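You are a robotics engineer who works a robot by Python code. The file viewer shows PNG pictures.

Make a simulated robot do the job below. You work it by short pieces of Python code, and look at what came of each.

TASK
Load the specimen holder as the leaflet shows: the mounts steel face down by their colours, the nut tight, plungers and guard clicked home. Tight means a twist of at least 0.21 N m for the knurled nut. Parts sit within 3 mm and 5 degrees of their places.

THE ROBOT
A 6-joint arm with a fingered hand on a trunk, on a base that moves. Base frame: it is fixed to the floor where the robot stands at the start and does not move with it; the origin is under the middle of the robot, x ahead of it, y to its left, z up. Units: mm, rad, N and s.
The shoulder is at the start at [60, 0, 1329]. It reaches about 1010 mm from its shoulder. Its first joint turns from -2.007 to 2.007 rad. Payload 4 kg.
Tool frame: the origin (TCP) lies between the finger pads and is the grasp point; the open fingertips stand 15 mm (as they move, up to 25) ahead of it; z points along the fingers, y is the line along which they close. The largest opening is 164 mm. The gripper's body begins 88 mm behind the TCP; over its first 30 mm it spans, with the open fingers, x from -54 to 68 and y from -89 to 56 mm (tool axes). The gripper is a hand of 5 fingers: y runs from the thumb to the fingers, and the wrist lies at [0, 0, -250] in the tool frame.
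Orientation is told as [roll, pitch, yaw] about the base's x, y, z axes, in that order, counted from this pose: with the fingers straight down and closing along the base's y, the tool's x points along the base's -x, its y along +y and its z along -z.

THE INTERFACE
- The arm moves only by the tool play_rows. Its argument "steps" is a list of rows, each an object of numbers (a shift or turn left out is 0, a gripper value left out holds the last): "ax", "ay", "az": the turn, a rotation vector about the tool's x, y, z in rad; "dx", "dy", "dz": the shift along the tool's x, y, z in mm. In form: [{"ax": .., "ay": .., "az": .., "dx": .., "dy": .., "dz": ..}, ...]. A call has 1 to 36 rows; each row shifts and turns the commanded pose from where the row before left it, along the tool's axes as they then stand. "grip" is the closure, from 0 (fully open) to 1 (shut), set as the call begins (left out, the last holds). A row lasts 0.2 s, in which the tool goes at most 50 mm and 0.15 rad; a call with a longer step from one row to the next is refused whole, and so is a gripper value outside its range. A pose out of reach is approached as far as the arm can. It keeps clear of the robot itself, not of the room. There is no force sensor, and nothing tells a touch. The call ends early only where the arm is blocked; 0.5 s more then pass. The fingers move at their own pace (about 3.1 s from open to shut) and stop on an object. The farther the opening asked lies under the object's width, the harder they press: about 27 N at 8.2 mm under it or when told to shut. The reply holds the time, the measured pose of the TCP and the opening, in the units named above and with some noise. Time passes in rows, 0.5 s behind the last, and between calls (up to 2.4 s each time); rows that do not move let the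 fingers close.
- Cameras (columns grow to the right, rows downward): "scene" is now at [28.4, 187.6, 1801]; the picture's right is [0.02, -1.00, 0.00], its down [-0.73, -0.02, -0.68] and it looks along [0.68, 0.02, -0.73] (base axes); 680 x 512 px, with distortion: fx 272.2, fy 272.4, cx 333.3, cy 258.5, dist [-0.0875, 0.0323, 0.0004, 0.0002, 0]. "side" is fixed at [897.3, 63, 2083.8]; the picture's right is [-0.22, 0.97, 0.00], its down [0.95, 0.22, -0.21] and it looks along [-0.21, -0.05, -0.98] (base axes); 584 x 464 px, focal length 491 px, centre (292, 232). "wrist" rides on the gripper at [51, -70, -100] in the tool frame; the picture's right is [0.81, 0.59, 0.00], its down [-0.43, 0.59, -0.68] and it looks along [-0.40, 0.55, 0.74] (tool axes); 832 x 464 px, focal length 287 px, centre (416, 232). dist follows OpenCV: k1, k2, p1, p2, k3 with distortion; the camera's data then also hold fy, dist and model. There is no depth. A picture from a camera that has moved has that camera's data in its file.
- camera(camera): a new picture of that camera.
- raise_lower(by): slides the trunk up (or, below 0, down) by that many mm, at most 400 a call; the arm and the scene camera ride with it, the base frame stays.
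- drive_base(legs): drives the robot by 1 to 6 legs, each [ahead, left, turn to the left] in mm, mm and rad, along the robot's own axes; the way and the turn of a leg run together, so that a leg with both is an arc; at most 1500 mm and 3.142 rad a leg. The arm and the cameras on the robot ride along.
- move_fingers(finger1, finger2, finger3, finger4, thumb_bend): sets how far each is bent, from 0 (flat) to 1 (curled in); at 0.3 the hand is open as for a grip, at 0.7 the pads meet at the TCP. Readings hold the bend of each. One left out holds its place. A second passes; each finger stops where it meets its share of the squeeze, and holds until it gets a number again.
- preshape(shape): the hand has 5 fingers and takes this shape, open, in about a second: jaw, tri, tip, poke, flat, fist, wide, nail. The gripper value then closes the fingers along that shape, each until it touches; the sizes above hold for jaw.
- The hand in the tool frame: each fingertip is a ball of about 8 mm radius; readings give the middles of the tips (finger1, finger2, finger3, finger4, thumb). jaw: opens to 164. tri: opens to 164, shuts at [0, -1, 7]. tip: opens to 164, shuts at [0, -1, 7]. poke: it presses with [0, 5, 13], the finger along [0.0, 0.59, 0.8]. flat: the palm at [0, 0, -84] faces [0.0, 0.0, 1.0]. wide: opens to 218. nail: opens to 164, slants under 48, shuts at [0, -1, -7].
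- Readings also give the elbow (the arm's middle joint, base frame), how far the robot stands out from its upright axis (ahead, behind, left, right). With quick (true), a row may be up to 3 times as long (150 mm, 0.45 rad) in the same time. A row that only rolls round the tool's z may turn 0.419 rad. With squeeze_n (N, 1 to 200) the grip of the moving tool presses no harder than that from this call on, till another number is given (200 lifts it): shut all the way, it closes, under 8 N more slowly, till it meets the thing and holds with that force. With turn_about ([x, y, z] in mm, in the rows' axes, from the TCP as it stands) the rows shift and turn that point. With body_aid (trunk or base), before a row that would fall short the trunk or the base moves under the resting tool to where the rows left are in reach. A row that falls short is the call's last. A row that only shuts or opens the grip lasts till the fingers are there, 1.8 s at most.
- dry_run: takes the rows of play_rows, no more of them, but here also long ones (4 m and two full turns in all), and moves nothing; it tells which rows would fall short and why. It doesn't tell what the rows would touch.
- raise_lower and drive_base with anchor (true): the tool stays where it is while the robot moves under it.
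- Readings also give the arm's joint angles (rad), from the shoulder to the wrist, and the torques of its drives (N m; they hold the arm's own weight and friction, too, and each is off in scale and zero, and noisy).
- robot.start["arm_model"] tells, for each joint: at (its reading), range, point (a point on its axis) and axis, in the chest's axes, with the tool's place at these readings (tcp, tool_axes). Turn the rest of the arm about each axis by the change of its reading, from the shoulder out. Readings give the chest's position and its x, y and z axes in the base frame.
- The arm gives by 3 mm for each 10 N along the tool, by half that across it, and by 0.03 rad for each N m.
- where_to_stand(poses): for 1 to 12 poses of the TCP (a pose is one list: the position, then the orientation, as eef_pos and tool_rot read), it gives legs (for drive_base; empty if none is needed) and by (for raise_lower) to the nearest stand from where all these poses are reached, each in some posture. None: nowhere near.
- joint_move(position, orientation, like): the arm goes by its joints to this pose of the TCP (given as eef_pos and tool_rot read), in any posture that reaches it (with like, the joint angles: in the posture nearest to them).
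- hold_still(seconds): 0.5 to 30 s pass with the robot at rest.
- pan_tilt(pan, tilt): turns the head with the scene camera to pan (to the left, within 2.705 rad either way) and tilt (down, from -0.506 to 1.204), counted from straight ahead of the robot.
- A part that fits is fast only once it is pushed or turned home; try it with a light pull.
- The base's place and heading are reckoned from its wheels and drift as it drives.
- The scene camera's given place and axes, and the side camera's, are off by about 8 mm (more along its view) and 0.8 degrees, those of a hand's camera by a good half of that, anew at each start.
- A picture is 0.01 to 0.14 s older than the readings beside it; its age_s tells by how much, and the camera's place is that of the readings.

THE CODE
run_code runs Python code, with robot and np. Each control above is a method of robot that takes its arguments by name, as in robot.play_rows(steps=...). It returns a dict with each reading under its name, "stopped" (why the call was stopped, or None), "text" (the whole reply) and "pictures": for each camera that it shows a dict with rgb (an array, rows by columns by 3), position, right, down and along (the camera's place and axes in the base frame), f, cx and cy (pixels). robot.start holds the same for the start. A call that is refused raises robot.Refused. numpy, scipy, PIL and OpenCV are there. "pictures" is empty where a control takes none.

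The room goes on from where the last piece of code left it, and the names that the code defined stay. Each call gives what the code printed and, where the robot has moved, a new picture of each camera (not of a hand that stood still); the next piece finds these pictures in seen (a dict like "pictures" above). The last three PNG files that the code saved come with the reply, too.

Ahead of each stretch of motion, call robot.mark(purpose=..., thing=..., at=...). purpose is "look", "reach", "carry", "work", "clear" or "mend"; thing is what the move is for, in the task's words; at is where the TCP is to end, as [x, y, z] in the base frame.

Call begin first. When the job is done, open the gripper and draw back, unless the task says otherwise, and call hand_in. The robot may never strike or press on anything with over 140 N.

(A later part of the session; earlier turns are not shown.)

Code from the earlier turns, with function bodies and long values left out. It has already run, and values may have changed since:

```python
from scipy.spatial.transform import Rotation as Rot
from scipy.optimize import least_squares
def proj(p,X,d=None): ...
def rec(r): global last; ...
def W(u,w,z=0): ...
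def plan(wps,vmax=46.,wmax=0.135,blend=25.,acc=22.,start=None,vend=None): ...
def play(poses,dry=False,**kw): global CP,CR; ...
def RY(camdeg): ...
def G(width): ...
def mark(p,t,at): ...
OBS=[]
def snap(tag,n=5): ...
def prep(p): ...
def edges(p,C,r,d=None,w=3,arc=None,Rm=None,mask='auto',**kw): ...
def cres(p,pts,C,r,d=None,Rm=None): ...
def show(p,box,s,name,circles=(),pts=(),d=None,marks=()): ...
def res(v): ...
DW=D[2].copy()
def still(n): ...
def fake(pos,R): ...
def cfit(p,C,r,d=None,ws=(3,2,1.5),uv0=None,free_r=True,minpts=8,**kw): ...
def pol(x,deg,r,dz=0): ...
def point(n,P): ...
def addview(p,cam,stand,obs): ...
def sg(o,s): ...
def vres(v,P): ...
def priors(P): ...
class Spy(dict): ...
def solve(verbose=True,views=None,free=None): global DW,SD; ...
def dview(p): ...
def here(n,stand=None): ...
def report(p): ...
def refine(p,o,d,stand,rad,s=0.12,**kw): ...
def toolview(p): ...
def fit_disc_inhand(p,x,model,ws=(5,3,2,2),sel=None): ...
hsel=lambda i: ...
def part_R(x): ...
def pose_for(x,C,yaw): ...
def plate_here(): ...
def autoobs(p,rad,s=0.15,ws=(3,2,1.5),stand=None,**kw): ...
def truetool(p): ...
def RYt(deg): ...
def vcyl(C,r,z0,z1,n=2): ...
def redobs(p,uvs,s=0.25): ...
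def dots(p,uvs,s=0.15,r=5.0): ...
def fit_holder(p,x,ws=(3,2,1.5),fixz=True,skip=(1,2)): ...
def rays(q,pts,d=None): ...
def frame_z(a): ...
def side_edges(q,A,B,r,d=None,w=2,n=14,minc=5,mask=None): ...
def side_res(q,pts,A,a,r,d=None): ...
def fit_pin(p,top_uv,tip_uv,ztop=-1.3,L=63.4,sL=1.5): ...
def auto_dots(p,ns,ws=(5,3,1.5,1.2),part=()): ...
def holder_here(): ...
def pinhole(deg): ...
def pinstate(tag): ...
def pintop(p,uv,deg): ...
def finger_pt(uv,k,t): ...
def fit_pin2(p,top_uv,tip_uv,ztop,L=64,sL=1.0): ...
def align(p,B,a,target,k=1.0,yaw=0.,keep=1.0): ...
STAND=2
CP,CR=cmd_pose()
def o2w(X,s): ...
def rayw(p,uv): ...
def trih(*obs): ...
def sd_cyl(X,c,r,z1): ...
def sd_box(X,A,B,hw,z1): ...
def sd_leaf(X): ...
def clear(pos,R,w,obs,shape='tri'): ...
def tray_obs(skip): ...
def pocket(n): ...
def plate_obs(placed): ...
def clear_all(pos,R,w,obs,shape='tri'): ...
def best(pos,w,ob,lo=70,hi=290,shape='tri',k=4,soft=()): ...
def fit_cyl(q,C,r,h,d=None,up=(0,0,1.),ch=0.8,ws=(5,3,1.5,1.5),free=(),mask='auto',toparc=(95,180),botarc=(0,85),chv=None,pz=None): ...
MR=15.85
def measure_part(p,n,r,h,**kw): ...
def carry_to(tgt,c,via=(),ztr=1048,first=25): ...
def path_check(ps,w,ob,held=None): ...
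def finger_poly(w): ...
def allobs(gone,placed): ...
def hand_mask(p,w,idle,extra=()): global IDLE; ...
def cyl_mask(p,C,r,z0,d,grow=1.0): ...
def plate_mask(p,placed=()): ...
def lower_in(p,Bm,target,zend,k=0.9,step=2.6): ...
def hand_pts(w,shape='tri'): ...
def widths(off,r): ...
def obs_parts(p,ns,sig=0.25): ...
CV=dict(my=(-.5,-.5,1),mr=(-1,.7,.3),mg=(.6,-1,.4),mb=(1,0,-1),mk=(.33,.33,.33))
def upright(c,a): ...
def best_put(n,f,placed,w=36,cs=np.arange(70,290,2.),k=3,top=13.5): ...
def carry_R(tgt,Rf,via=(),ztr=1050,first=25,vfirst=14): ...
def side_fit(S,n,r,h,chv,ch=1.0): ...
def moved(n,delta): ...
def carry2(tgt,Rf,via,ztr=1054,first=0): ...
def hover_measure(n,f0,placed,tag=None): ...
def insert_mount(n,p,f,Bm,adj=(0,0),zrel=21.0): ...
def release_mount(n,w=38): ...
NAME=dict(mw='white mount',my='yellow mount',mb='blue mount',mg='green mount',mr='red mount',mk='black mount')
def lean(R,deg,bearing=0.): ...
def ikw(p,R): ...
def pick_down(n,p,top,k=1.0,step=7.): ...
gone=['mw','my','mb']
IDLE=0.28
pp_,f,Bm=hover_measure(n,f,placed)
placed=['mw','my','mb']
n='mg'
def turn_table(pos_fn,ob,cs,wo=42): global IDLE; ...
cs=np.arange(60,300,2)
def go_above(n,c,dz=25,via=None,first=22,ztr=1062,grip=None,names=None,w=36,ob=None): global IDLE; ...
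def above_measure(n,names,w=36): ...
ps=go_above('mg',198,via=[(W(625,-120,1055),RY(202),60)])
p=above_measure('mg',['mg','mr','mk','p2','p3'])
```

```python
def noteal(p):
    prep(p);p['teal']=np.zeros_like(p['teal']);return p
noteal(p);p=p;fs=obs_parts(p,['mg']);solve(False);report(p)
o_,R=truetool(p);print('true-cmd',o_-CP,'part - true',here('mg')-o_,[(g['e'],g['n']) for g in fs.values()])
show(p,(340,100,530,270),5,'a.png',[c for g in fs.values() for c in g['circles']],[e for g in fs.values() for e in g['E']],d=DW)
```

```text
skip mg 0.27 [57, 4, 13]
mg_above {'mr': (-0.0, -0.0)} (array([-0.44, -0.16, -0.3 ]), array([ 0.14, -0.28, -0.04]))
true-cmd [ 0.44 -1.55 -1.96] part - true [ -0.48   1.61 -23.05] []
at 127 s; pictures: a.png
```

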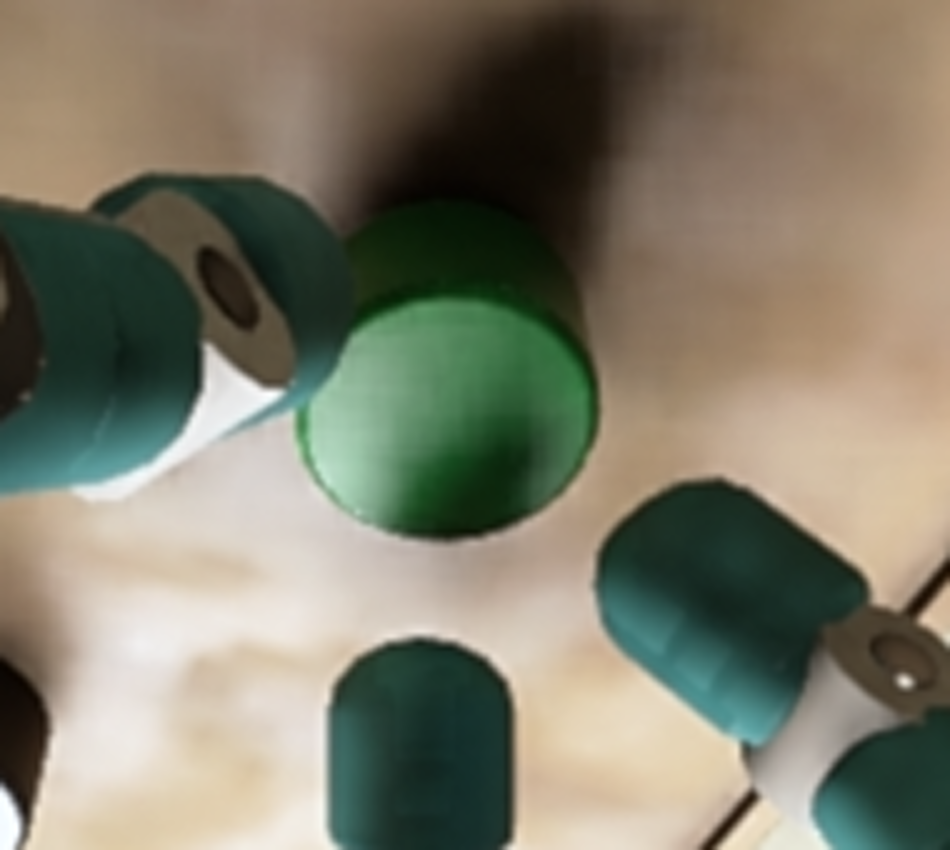

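```python
g=fit_cyl(p,here('mg'),MR,20,ch=1.0,chv=CV['mg']);addview(p,'DW',STAND,{'mg':(*g['uv'],0.25)});solve(False);report(p)
o_,R=truetool(p);print('true-cmd',o_-CP,'part - true',here('mg')-o_)
def take_mount(n,p,top=6.0,wo=43):
    tq=np.array(last['joint torques'])
    r=play(pick_down(n,p,top),grip=G(wo));print(np.array(r['joint torques'])-tq)
    r=play(still(1),grip=G(22));print(r['bend'],r['fingertips'],np.array(r['joint torques'])-tq)
    mark('carry',NAME[n],pocket(n)+[0,0,21])
    r=play(plan([(CP+[0,0,34],CR)],vmax=14,acc=6));print(r['bend'],r['fingertips'])
    p=snap(n+'_held');q=toolview(p);q['occ']=hand_mask(p,29,max(r['bend'][0],r['bend'][3]))
    if n=='mg': noteal(q)
    f=fit_cyl(q,[0.5,1.5,5],MR,20,up=(0,0,-1),ch=1.0,free=('z','tilt'),pz=(5.5,1.5),chv=CV[n]);print(f['C'],np.degrees(f['a'][:2]),f['e'],f['n'])
    show(q,(340,100,530,270),5,'a.png',f['circles'],f['E']);return f,q
if np.abs((here('mg')-o_)[:2]).max()<4: f,q=take_mount('mg',p)
```

```text
mg_above {'mr': (0.0, -0.0), 'mg': (-0.0, 0.0)} (array([-0.5 , -0.04, -0.25]), array([-0.04, -0.43,  0.39]))
true-cmd [ 0.6 -1.5 -1.9] part - true [ -1.23   1.32 -23.05]
t 128.2 cmd [514.74 374.19 939.1 ] err [ 1.86 -1.59 -1.8 ] rot err mrad [-0.16 -0.99  2.23] w 42.4
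[-0.77 -0.01  0.55  0.38 -0.06 -0.2   0.05]
t 129.5 cmd [514.74 374.19 939.1 ] err [ 1.76 -1.79 -1.8 ] rot err mrad [ 1.82 -1.3   2.24] w 30.7
[0.13, 0.63, 0.64, 0.14, 0.63] [[105.2, -34.1, -4.4], [13.0, 18.1, 5.6], [-13.1, 16.5, 5.1], [-104.1, -33.2, -4.1], [0.1, -20.8, 6.5]] [-0.34 -0.77  0.28  0.   -0.08 -0.15  0.1 ]
t 130.8 cmd [514.74 374.19 973.1 ] err [ 1.66 -2.09 -0.1 ] rot err mrad [ 1.82 -1.3   2.24] w 30.6
[0.16, 0.63, 0.64, 0.27, 0.63] [[100.0, -33.8, -0.8], [13.0, 18.1, 5.6], [-11.4, 16.8, 4.7], [-90.0, -28.7, 3.7], [0.1, -20.8, 6.5]]
mg_held 48 cam in cmd [  48.67  -72.16 -100.6 ] rot [-1.23 -3.4  -0.89]
[-1.17  1.78  5.21] [-0.18  0.13] 0.1438833915689913 [19, 26, 12]
at 131 s; pictures: scene, wrist, side, a.png
```

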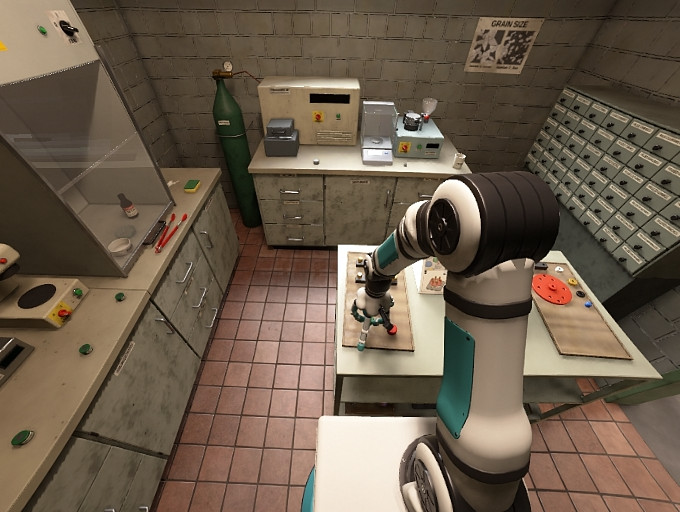

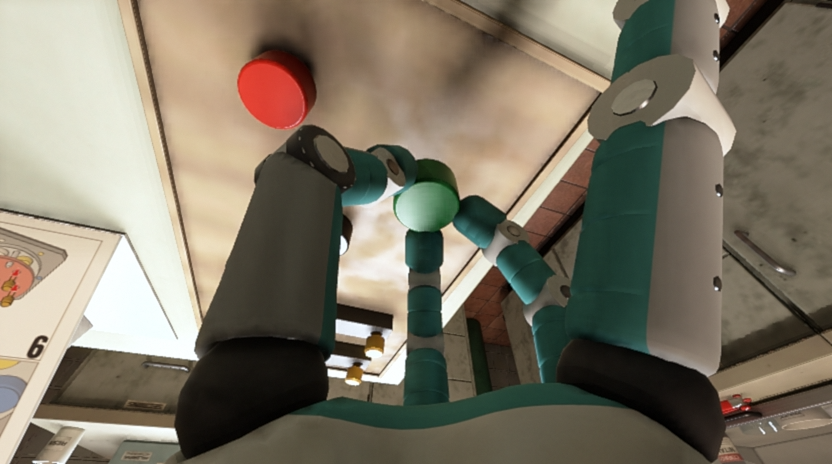

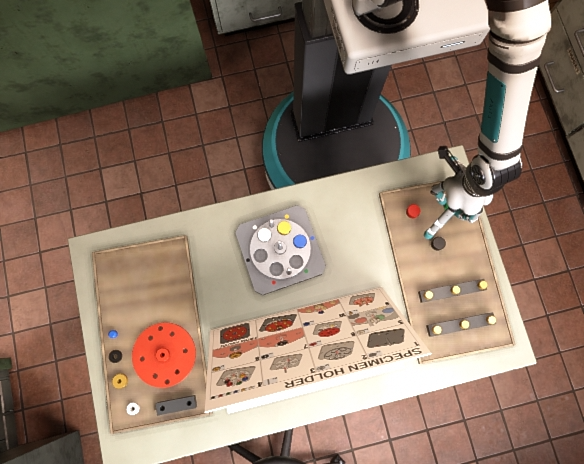

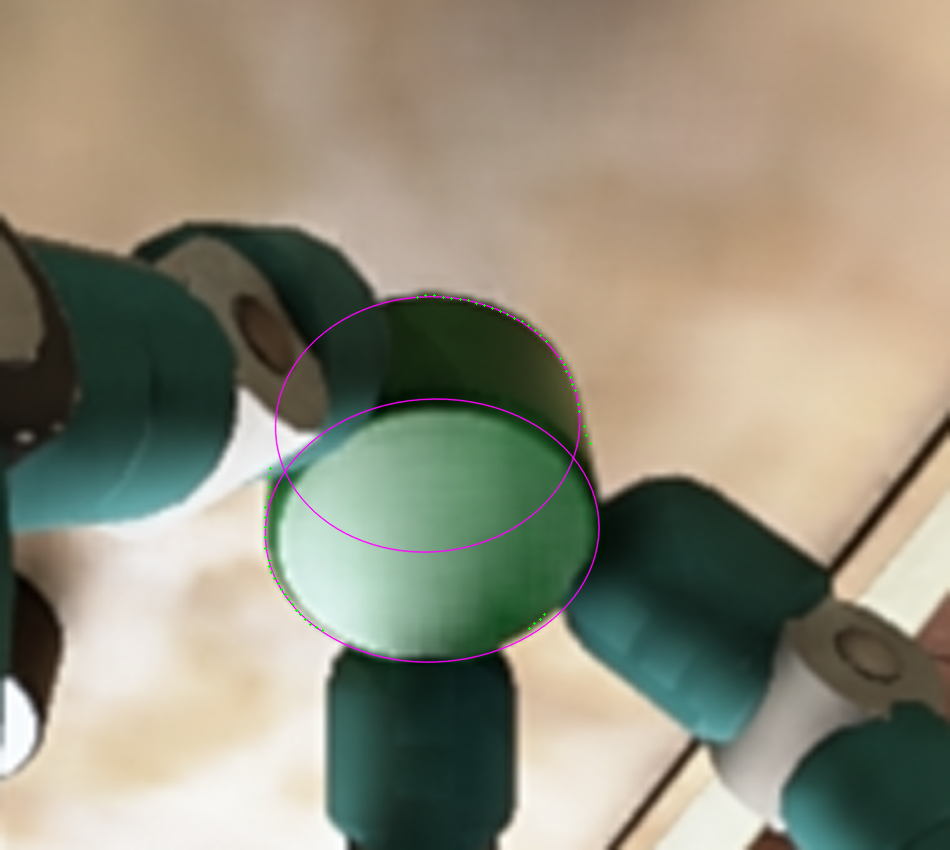

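```python
n='mg';gone=['mw','my','mb','mg']
T2=turn_table(lambda c:(pocket(n)+[0,0,21]-RY(c)@np.r_[f['C'][:2],0],RY(c)),plate_obs(placed),np.arange(190,220,1),36)
for c in (200,202,204,206,208): print(c,T2[c])
IDLE=0.28
Rf=upright(204,f['a']);tgt=pocket(n)+[0,0,26.5]-Rf@f['C']
ps=carry2(tgt,Rf,via=[(W(635,-100,1055),RY(202),60)],first=0)
path_check(ps,29,allobs(gone,placed),held=(16,25))
```

```text
(np.int64(205), [('hub', 0.3), ('my', 1.4), ('stud', 6.7)])
   (np.int64(218), [('my', -9.7), ('hub', 7.2), ('mb', 9.5)])
   (np.int64(219), [('my', -9.7), ('hub', 7.8), ('mb', 9.1)])
200 [('hub', -2.0), ('stud', 2.7), ('my', 8.7)]
202 [('hub', -1.1), ('stud', 4.3), ('my', 5.8)]
204 [('hub', -0.2), ('my', 2.8), ('stud', 5.9)]
206 [('my', -0.0), ('hub', 0.8), ('stud', 7.5)]
208 [('my', -2.8), ('hub', 1.8), ('stud', 9.0)]
15 rows; least clearances [('stud', (5.8, 14)), ('hub', (6.3, 15)), ('Pmy', (6.4, 15)), ('hB', (10.6, 13)), ('Pmb', (16.8, 15)), ('mk', (31.6, 1))]
at 131 s; pictures: none, as the robot has not moved
```

```python
Rf=upright(205,f['a']);tgt=pocket(n)+[0,0,26.5]-Rf@f['C']
ps=carry2(tgt,Rf,via=[(W(635,-100,1055),RY(202),60)],first=0)
r=play(ps)
_prep=prep
def prep(p):
    new='f32' not in p;r=_prep(p)
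    if new and NOTEAL: p['teal']=np.zeros_like(p['teal'])
    return r
NOTEAL=True
pp_,f,Bm=hover_measure(n,f,placed)
```

```text
t 134.8 cmd [724.69  41.25 961.64] err [0.91 0.75 0.06] rot err mrad [-2.12  2.25 -3.94] w 29.9
mg_hover 49 cam in cmd [  49.28  -69.76 -100.67] rot [ 1.19 -2.68  2.2 ]
in hand [-0.78  1.17  5.18] [0.11 0.04] 0.13 [19, 14, 8]
mg_hover {'db': (0.0, 0.0)} (array([ 0.35,  0.15, -0.12]), array([-0.07,  0.23,  0.11]))
err [-0.18  0.37 -6.28] true-cmd [ 0.53  0.23 -0.28] lean [-0.33  0.02]
pocket by holder fit - model [-0.24  0.1   0.  ]
at 135 s; pictures: scene, wrist, side, a.png
```

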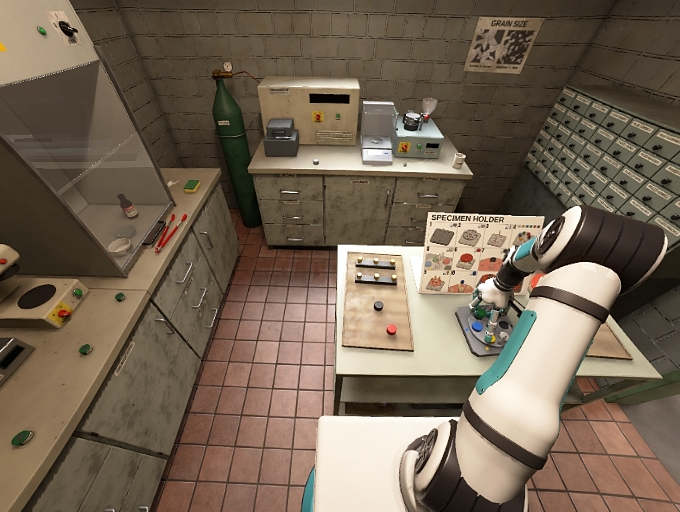

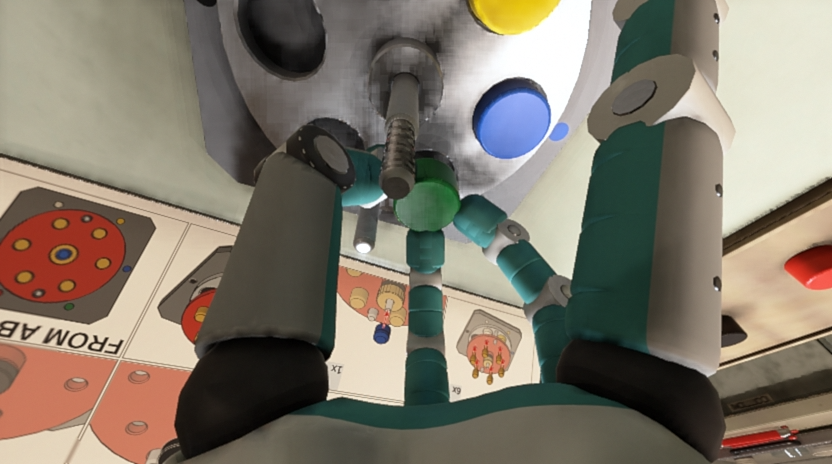

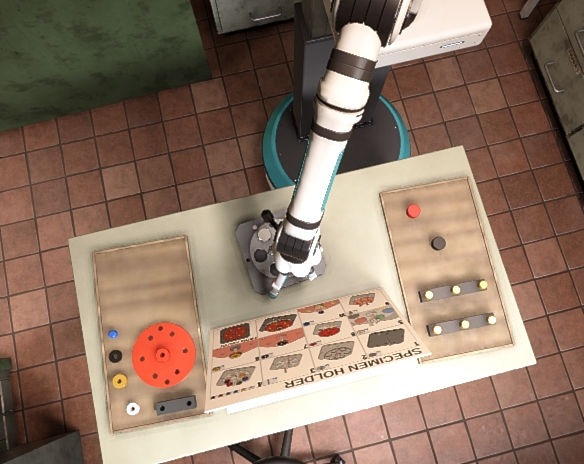

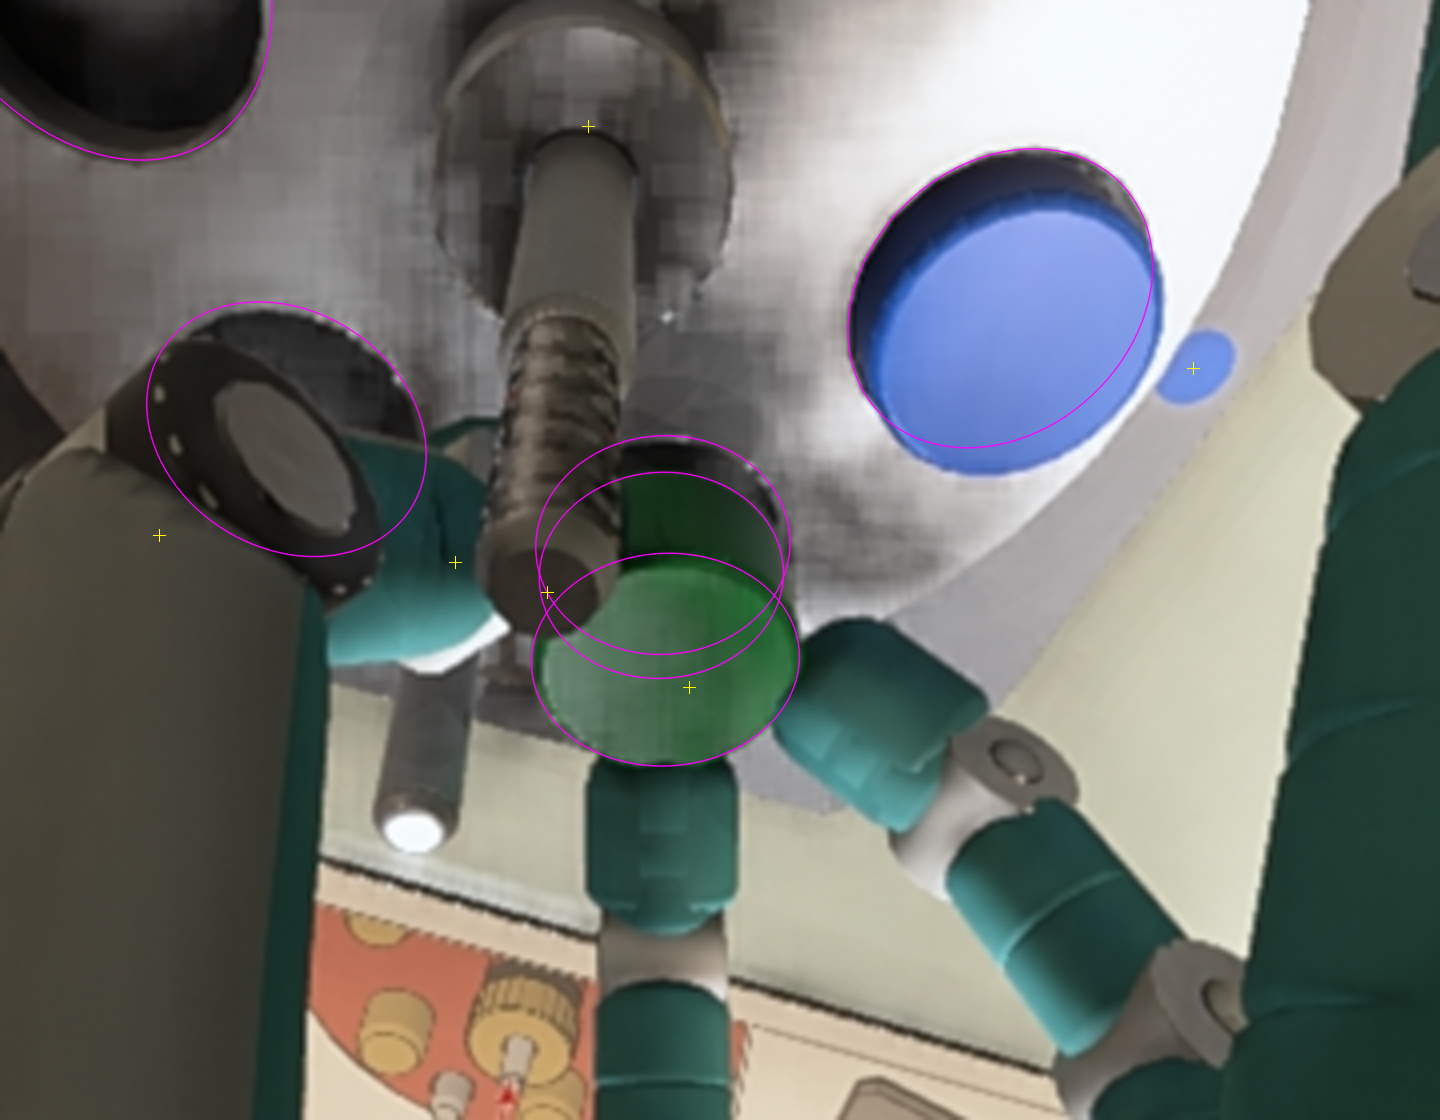

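```python
if insert_mount(n,pp_,f,Bm,adj=(-0.1,0.05)): release_mount(n,35)
NOTEAL=False
```

```text
t 136.4 cmd [724.43  41.62 951.18] err [ 0.97  0.58 -1.88] rot err mrad [-2.12  2.25 -3.94] w 30.0
mg_in 50 cam in cmd [ 49.44 -69.24 -99.43] rot [ 0.09 -3.25  3.07]
torque change [ 0.8   0.24 -0.1   0.05 -0.02  0.07  0.03] z err change -1.9448419254025566 in hand shift px [-0.38  0.61] [[100.0, -33.8, -0.8], [12.6, 16.4, 5.2], [-11.4, 16.8, 4.7], [-89.1, -29.1, 5.1], [0.1, -20.8, 6.5]]
t 137.7 cmd [724.43  41.62 952.18] err [ 0.57 -0.42 -0.48] rot err mrad [-2.12  2.25 -3.94] w 34.4
mg_released 51 cam in cmd [ 50.01 -70.37 -99.13] rot [ 2.35 -2.74  4.79]
top over holder [ 0.12 -0.08  8.6 ]
at 138 s; pictures: scene, wrist, side, b.png, a.png
```

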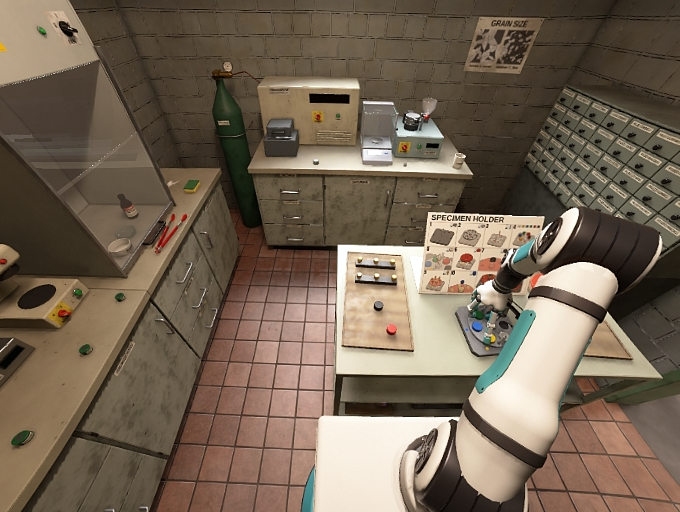

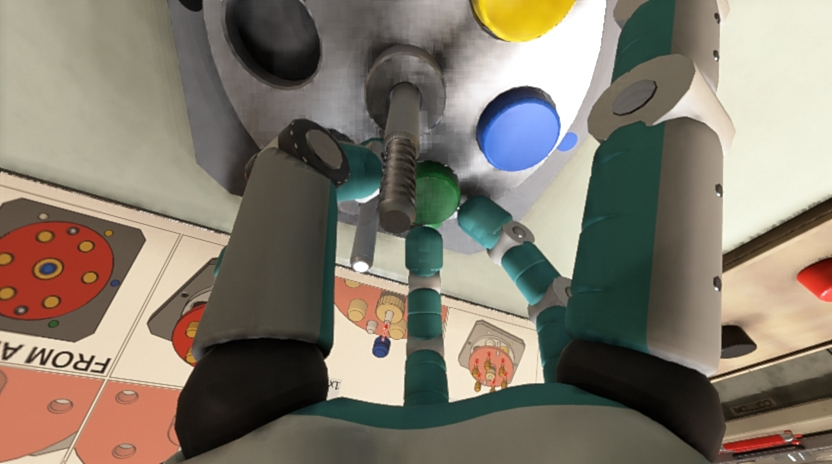

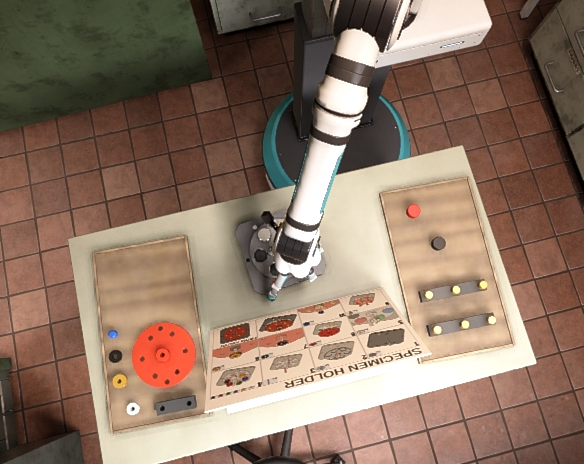

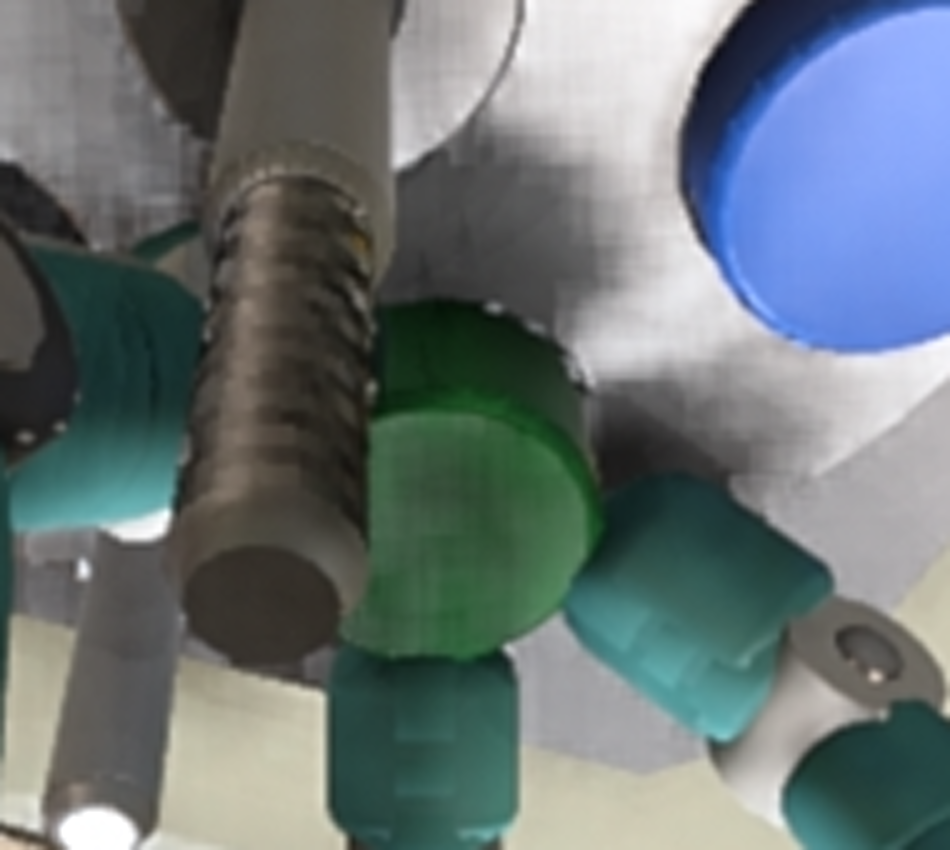

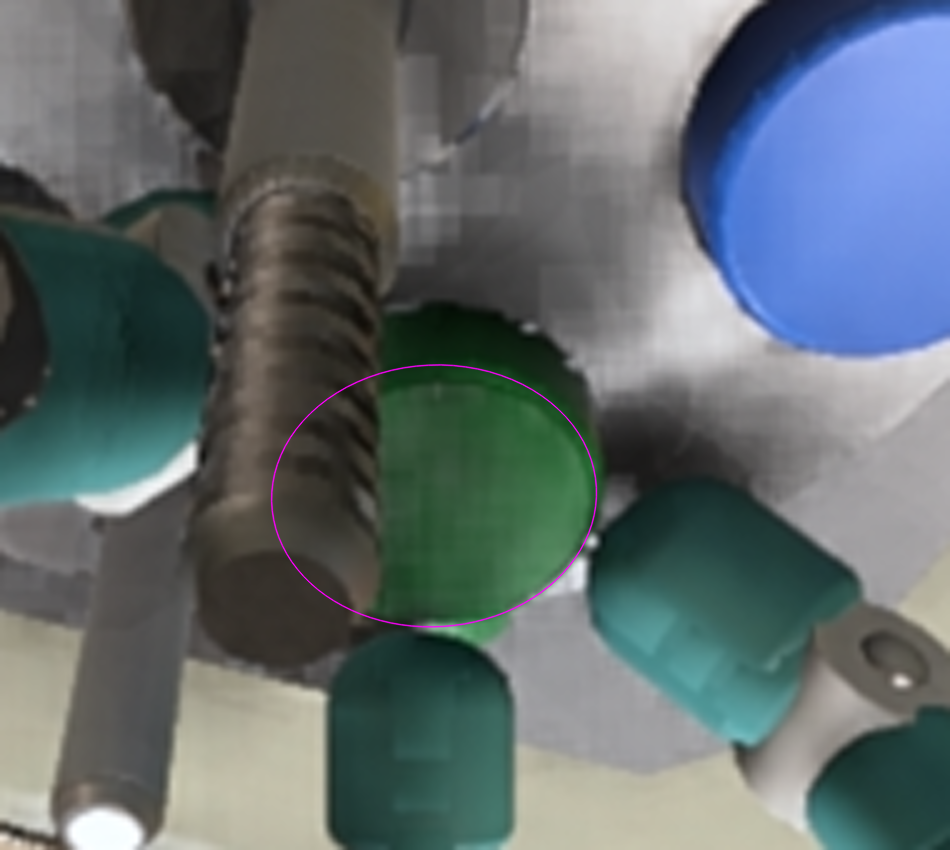

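```python
print(last['bend']);placed=['mw','my','mb','mg'];n='mr'
ps=go_above('mr',152,via=[(W(625,-140,1055),RY(178),60)],w=35)
mark('reach','red mount',here('mr')+[0,0,6])
r=play(ps);print(r['bend'])
p=above_measure('mr',['mr','mk'],35)
```

```text
[0.15, 0.62, 0.62, 0.2, 0.62]
16 rows; least clearances [('Pmg', (-1.3, 1)), ('hub', (1.4, 1)), ('stud', (6.3, 1)), ('Pmb', (15.6, 1)), ('hB', (20.0, 1)), ('Pmy', (24.6, 1))]
t 142.0 cmd [541.19 294.91 956.17] err [ 0.61  0.99 -1.47] rot err mrad [-0.25 -1.39 -2.91] w 34.1
[0.08, 0.62, 0.62, 0.0, 0.62]
mr_above 52 cam in cmd [ 51.06 -69.11 -98.73] rot [ 0.85 -5.1   2.35]
skip mk 0.09 [0, 12, 10]
mr_above {'mr': (-0.0, -0.0)} (array([-0.7 , -0.54, -0.06]), array([ 0.29, -0.34, -0.06]))
true-cmd [-0.34  0.23 -2.63] part - true [  0.42  -0.09 -22.39]
at 142 s; pictures: scene, wrist, side, a.png
```

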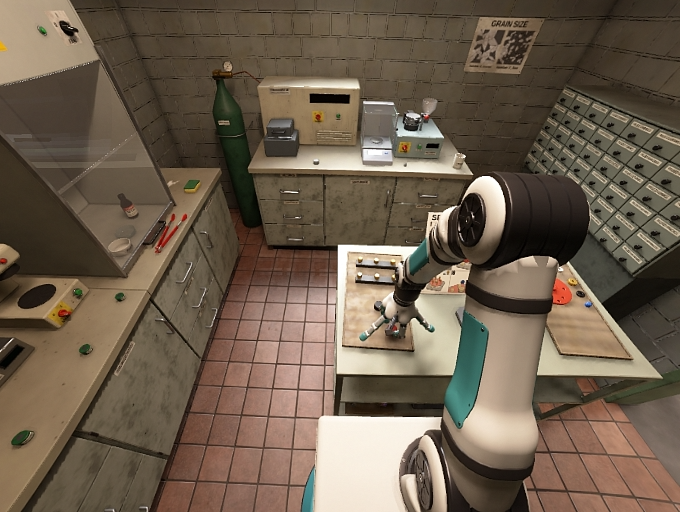

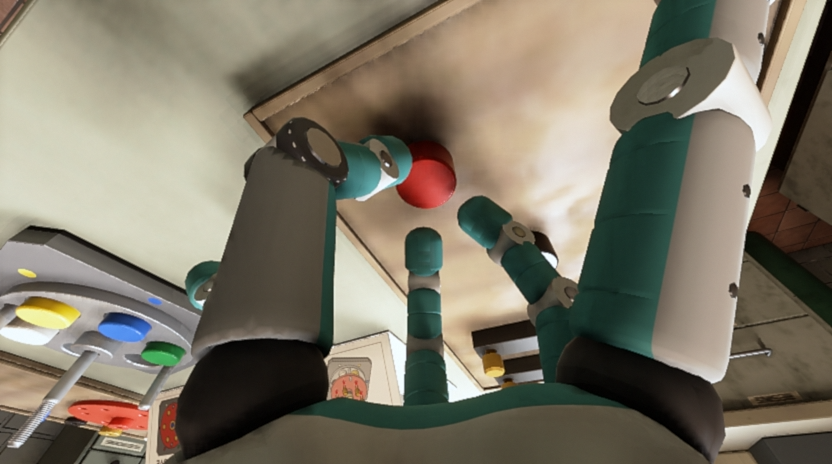

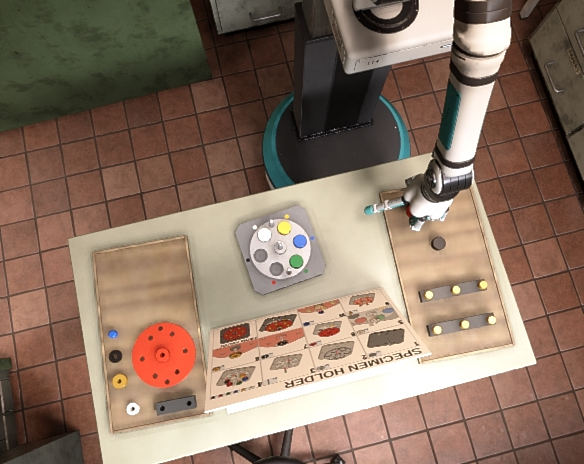

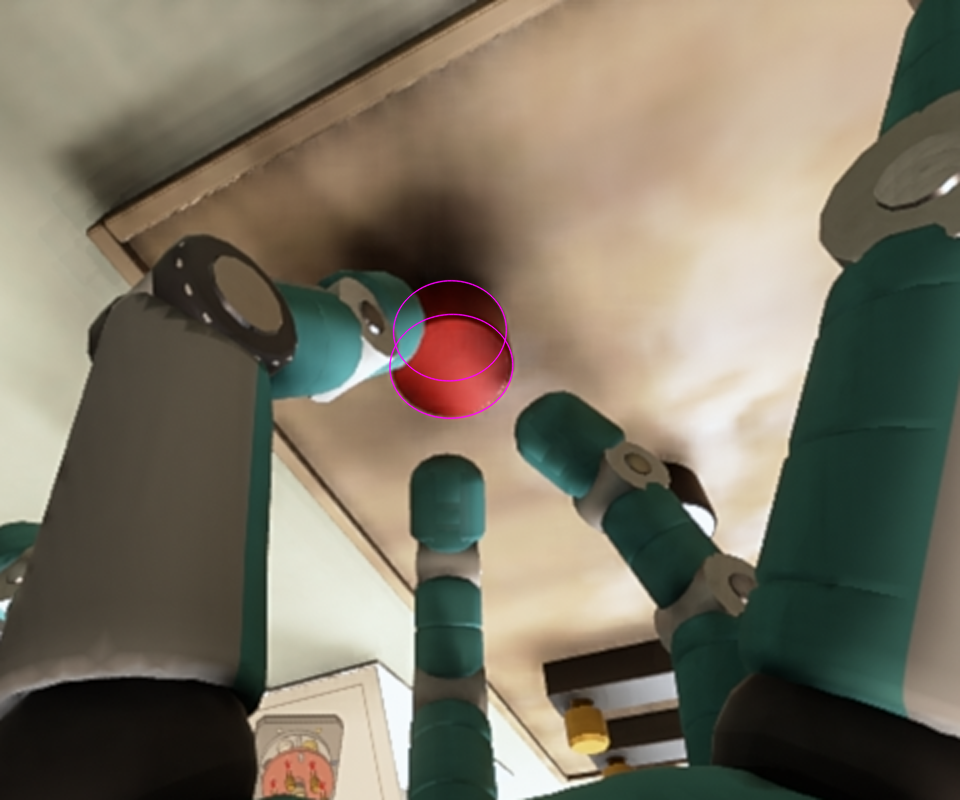

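```python
f,q=take_mount('mr',p);gone=['mw','my','mb','mg','mr']
T2=turn_table(lambda c:(pocket(n)+[0,0,21]-RY(c)@np.r_[f['C'][:2],0],RY(c)),plate_obs(placed),np.arange(84,150,1),35)
for c in (90,92,94,96,98,136,138,140,142,144): print(c,T2[c])
```

```text
t 143.2 cmd [541.62 294.83 939.78] err [ 0.88  0.67 -2.78] rot err mrad [-0.25 -1.39 -4.91] w 42.8
[-0.03 -0.62  0.34  0.28 -0.03  0.07  0.1 ]
t 144.6 cmd [541.62 294.83 939.78] err [ 0.78  0.57 -2.78] rot err mrad [-0.25 -1.39 -4.91] w 28.3
[0.17, 0.63, 0.64, 0.15, 0.63] [[99.2, -31.8, -0.3], [12.3, 18.9, 6.8], [-13.0, 17.9, 6.0], [-102.4, -32.9, -1.7], [0.4, -19.4, 5.8]] [ 0.25 -0.51 -0.1   0.33  0.    0.15  0.09]
t 146.1 cmd [541.62 294.83 973.78] err [-0.82  0.87 -1.78] rot err mrad [-1.89 -2.53 -4.91] w 28.3
[0.2, 0.63, 0.64, 0.17, 0.64] [[95.6, -30.9, 2.9], [13.1, 19.4, 6.7], [-13.0, 17.9, 6.0], [-100.3, -31.4, -0.2], [0.4, -19.4, 5.8]]
mr_held 53 cam in cmd [ 50.96 -69.69 -98.82] rot [ 0.56 -6.15  3.12]
[-0.72  2.64  7.81] [ 1.24 -3.49] 0.11404062539816073 [18, 30, 8]
   (np.int64(95), [('hub', 1.1), ('mw', 1.4), ('mg', 5.3)])
   (np.int64(140), [('hB', -2.1), ('hub', -2.0), ('stud', 2.9)])
90 [('mw', -5.8), ('mg', 2.8), ('hub', 3.7)]
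92 [('mw', -2.9), ('hub', 2.6), ('mg', 3.8)]
94 [('mw', -0.1), ('hub', 1.6), ('mg', 4.8)]
96 [('hub', 0.5), ('mw', 2.8), ('mg', 5.8)]
98 [('hub', -0.4), ('stud', 5.1), ('mw', 5.8)]
136 [('hub', -3.6), ('stud', -0.4), ('hB', -0.3)]
138 [('hub', -2.8), ('hB', -1.2), ('stud', 1.2)]
140 [('hB', -2.1), ('hub', -2.0), ('stud', 2.9)]
142 [('hB', -3.1), ('hub', -1.1), ('stud', 4.5)]
144 [('hB', -4.0), ('hub', -0.1), ('mb', 1.9)]
at 146 s; pictures: scene, wrist, side, a.png
```

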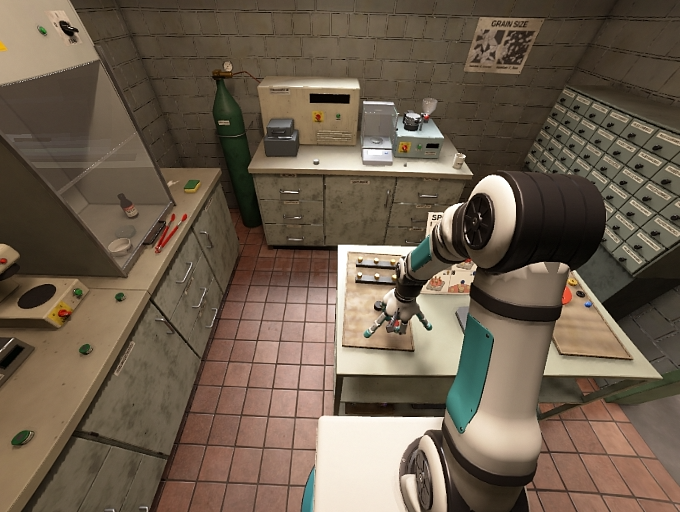

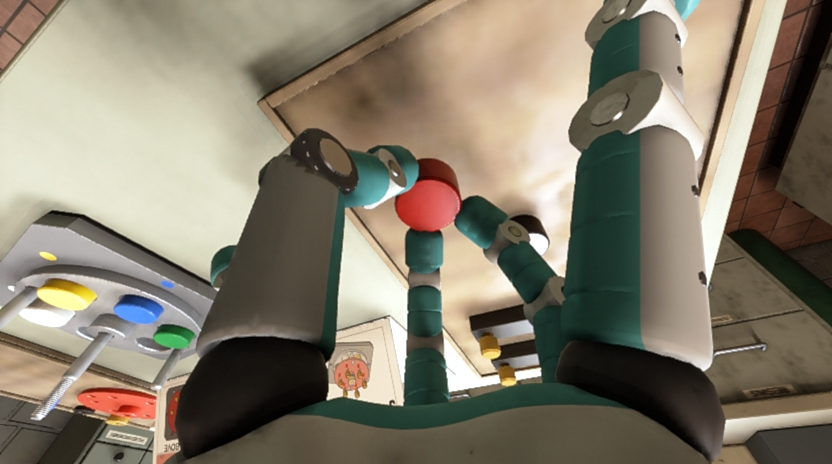

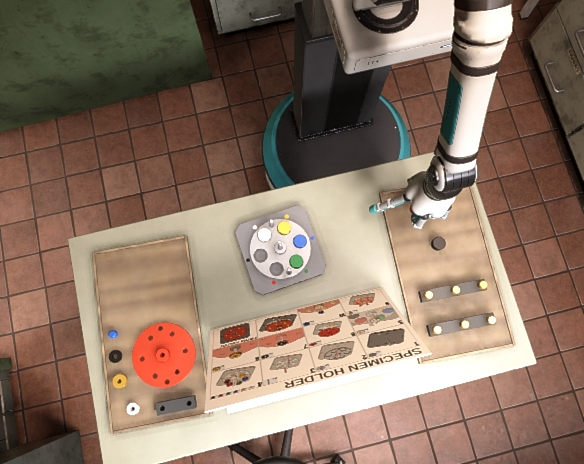

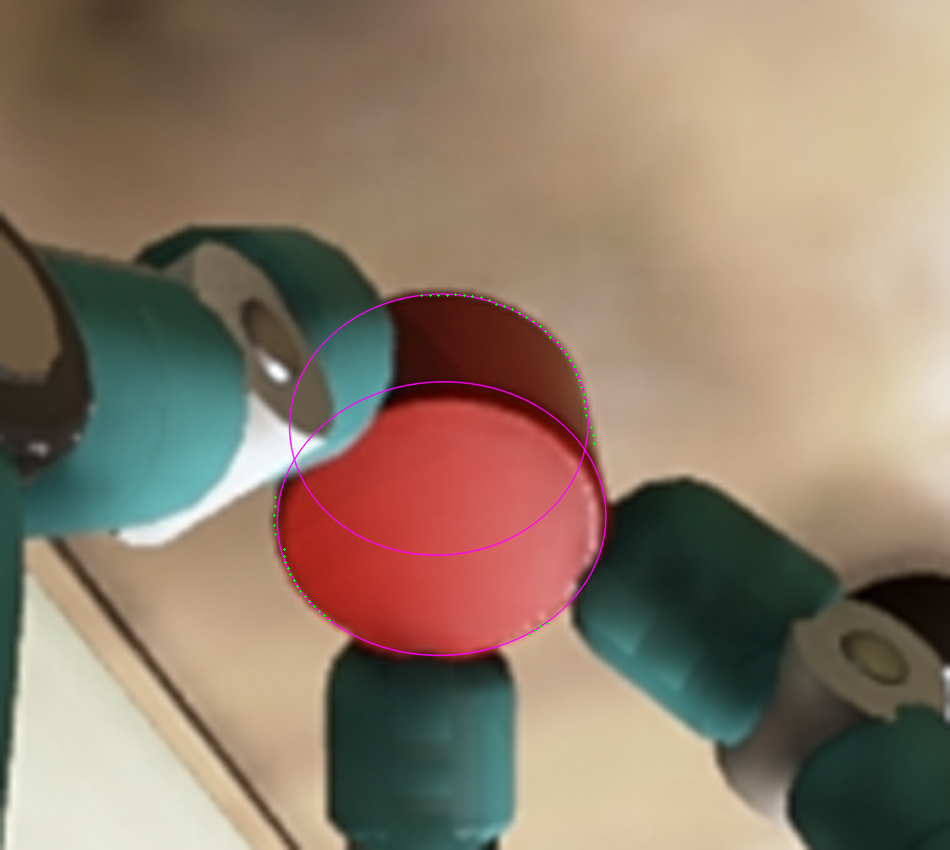

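```python
def fit_mount(q,f,chv=None,sz=1.5,z0=6.0,verbose=True):
    "silhouette plus the near edge of the top face"
    up=np.array([0,0,-1.]);R0_=frame_z(up);x=np.r_[f['C'],0,0];mk=q['occ']|(q['teal'] if not NOTEAL else False)
    def geo(x):
        Rm=R0_@Rot.from_rotvec([x[3],x[4],0]).as_matrix();return x[:3],Rm,Rm[:,2]
    E=f['E']
    for w in (4,2.5,1.5):
        C,Rm,a=geo(x);En=edges(q,C-a*0.5,MR-0.5,DW,w=w,arc=(0,50),Rm=Rm,mask=mk,minc=5)
        def res(v):
            C,Rm,a=geo(v)
            return np.r_[cres(q,E[0],C-a,MR,DW,Rm),cres(q,E[1],C-a*19,MR,DW,Rm),side_res(q,E[2],C-a,a,MR,DW),0.5*cres(q,En,C-a*0.5,MR-0.5,DW,Rm),(v[2]-z0)/sz,v[3:]/0.02]
        s=least_squares(res,x,loss='cauchy',f_scale=0.6,x_scale=[1,1,1,.02,.02]);x=s.x
    C,Rm,a=geo(x)
    if verbose: print(C,np.degrees(a[:2]),'bottom',C-20*a,len(En))
    return dict(C=C.copy(),a=a,E=E+[En],circles=[(C-a,MR,Rm),(C-19*a,MR,Rm)],uv=tuple(proj(q,C,DW)[0]),e=0,n=0)
for i,nm in ((43,'mb'),(48,'mg'),(53,'mr')):
    q_=toolview(OBS[i]);q_['occ']=hand_mask(OBS[i],29,0.2)
    NOTEAL=nm=='mg'
    if NOTEAL: noteal(q_)
    f_=fit_cyl(q_,[0.5,1.5,5],MR,20,up=(0,0,-1),ch=1.0,free=('z','tilt'),pz=(5.5,1.5),chv=CV[nm]);print(nm,f_['C'],np.degrees(f_['a'][:2]),'bottom',f_['C']-20*f_['a']);g=fit_mount(q_,f_)
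show(q_,(340,100,530,270),5,'a.png',g['circles'],g['E'])
```

```text
mb [0.53 1.82 3.97] [0.03 1.3 ] bottom [ 0.52  1.36 23.96]
[0.68 1.76 3.82] [0.45 1.35] bottom [ 0.52  1.29 23.81] 36
mg [-1.27  1.79  5.33] [-0.16  0.12] bottom [-1.21  1.75 25.33]
[-1.45  2.07  5.52] [-0.66  1.35] bottom [-1.22  1.6  25.52] 29
mr [-0.72  2.64  7.81] [ 1.24 -3.49] bottom [-1.16  3.85 27.77]
[-1.06  3.27  7.9 ] [-0.12 -0.51] bottom [-1.02  3.45 27.9 ] 22
at 146 s; pictures: a.png
```

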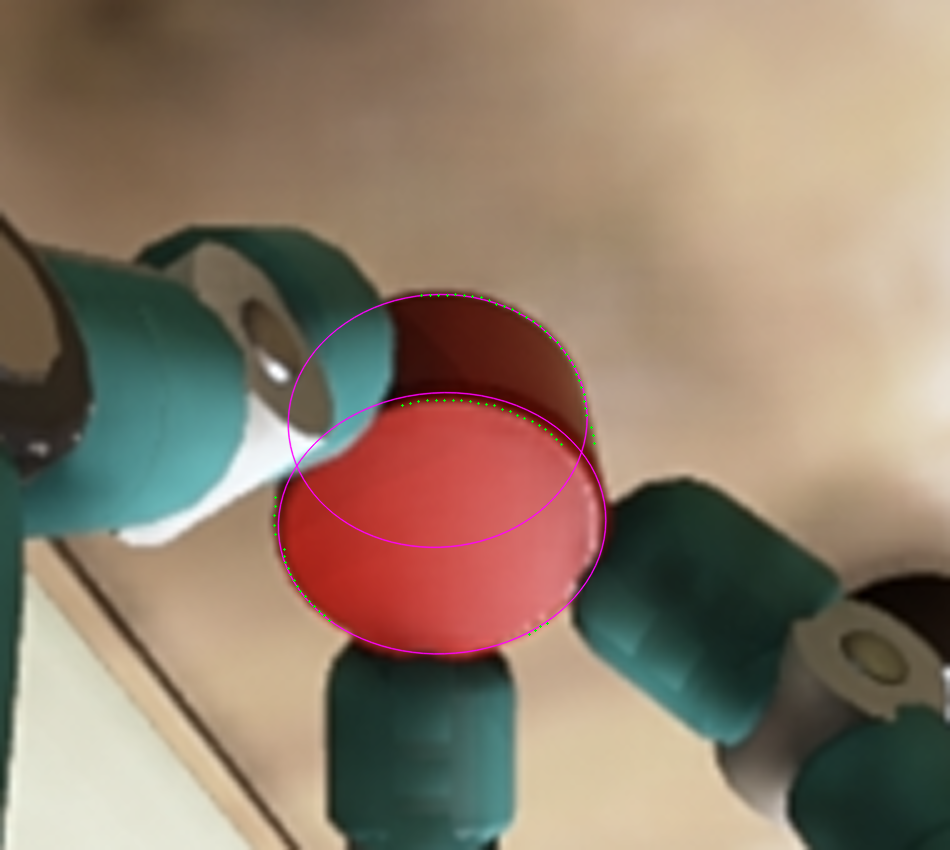

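```python
NOTEAL=False
f=fit_mount(q,f,sz=0.15,z0=6.2)
IDLE=0.28
Rf=upright(95,f['a']*[0.5,0.5,1]);tgt=pocket(n)+[0,0,26.5]-Rf@f['C']
ps=carry2(tgt,Rf,via=[(W(625,-130,1060),RY(128),60)],first=0)
path_check(ps,29,allobs(gone,placed),held=(16,26));play(ps,dry=True)
```

```text
[-1.05  3.26  7.87] [-0.11 -0.49] bottom [-1.02  3.43 27.87] 22
14 rows; least clearances [('Pmw', (7.2, 14)), ('hB', (7.7, 12)), ('stud', (7.9, 13)), ('hub', (8.0, 14)), ('Pmg', (11.1, 14)), ('Pmb', (34.3, 14))]
14 every row is in reach
at 146 s; pictures: scene, wrist, side
```

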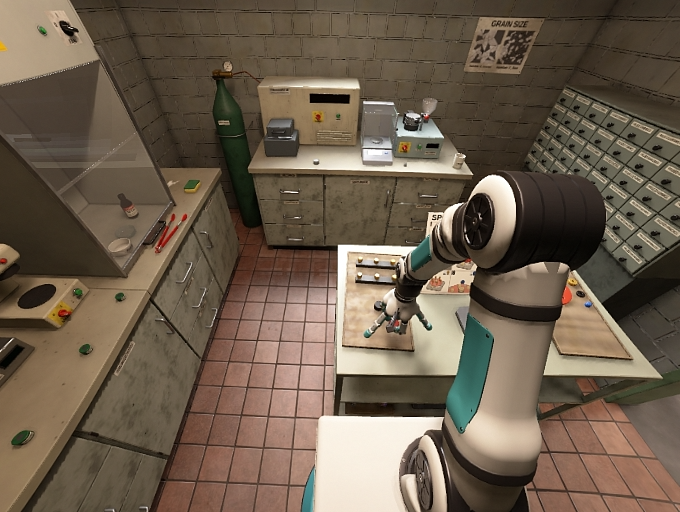

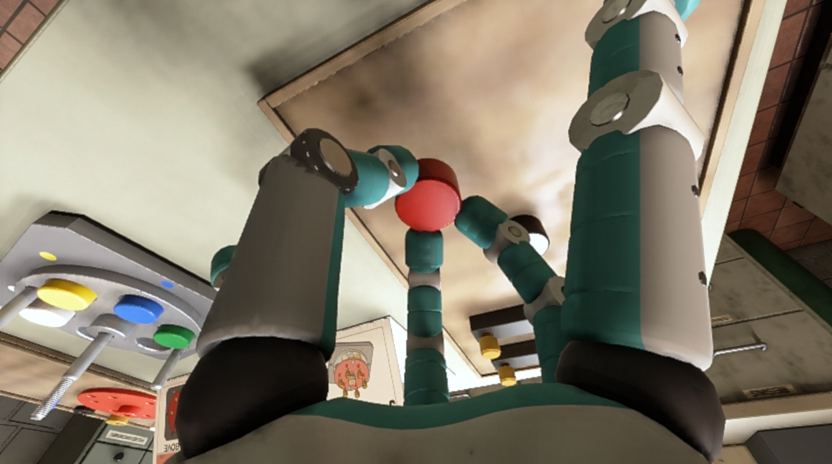

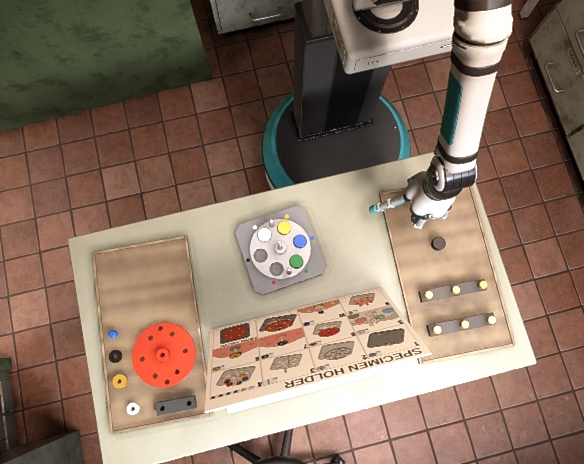

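```python
f['C']=np.array([-0.54,2.53,6.8]);tgt=pocket(n)+[0,0,26.5]-Rf@f['C']
ps=carry2(tgt,Rf,via=[(W(625,-130,1060),RY(128),60)],first=0)
r=play(ps);print(r['fingertips'],r['bend'])
pp_,f,Bm=hover_measure(n,f,placed)
```

```text
t 150.0 cmd [750.63   2.11 963.1 ] err [ 2.57  1.89 -2.  ] rot err mrad [-1.47 -0.8   0.92] w 29.7
[[95.6, -30.9, 2.9], [13.1, 19.4, 6.7], [-13.1, 16.1, 5.6], [-100.3, -31.4, -0.2], [0.4, -19.4, 5.8]] [0.2, 0.63, 0.64, 0.17, 0.63]
mr_hover 54 cam in cmd [ 52.81 -69.8  -97.85] rot [-1.05 -3.92  0.7 ]
in hand [-0.19  2.21  6.3 ] [ 0.21 -0.55] 0.12 [17, 24, 7]
mr_hover {'dy': (0.0, 0.0)} (array([0.41, 0.33, 0.71]), array([-0.34,  0.45, -0.02]))
err [-2.04 -2.08 -3.21] true-cmd [ 2.03  2.01 -3.35] lean [-0.19  0.48]
pocket by holder fit - model [-0.03 -0.    0.  ]
at 150 s; pictures: scene, wrist, side, a.png
```

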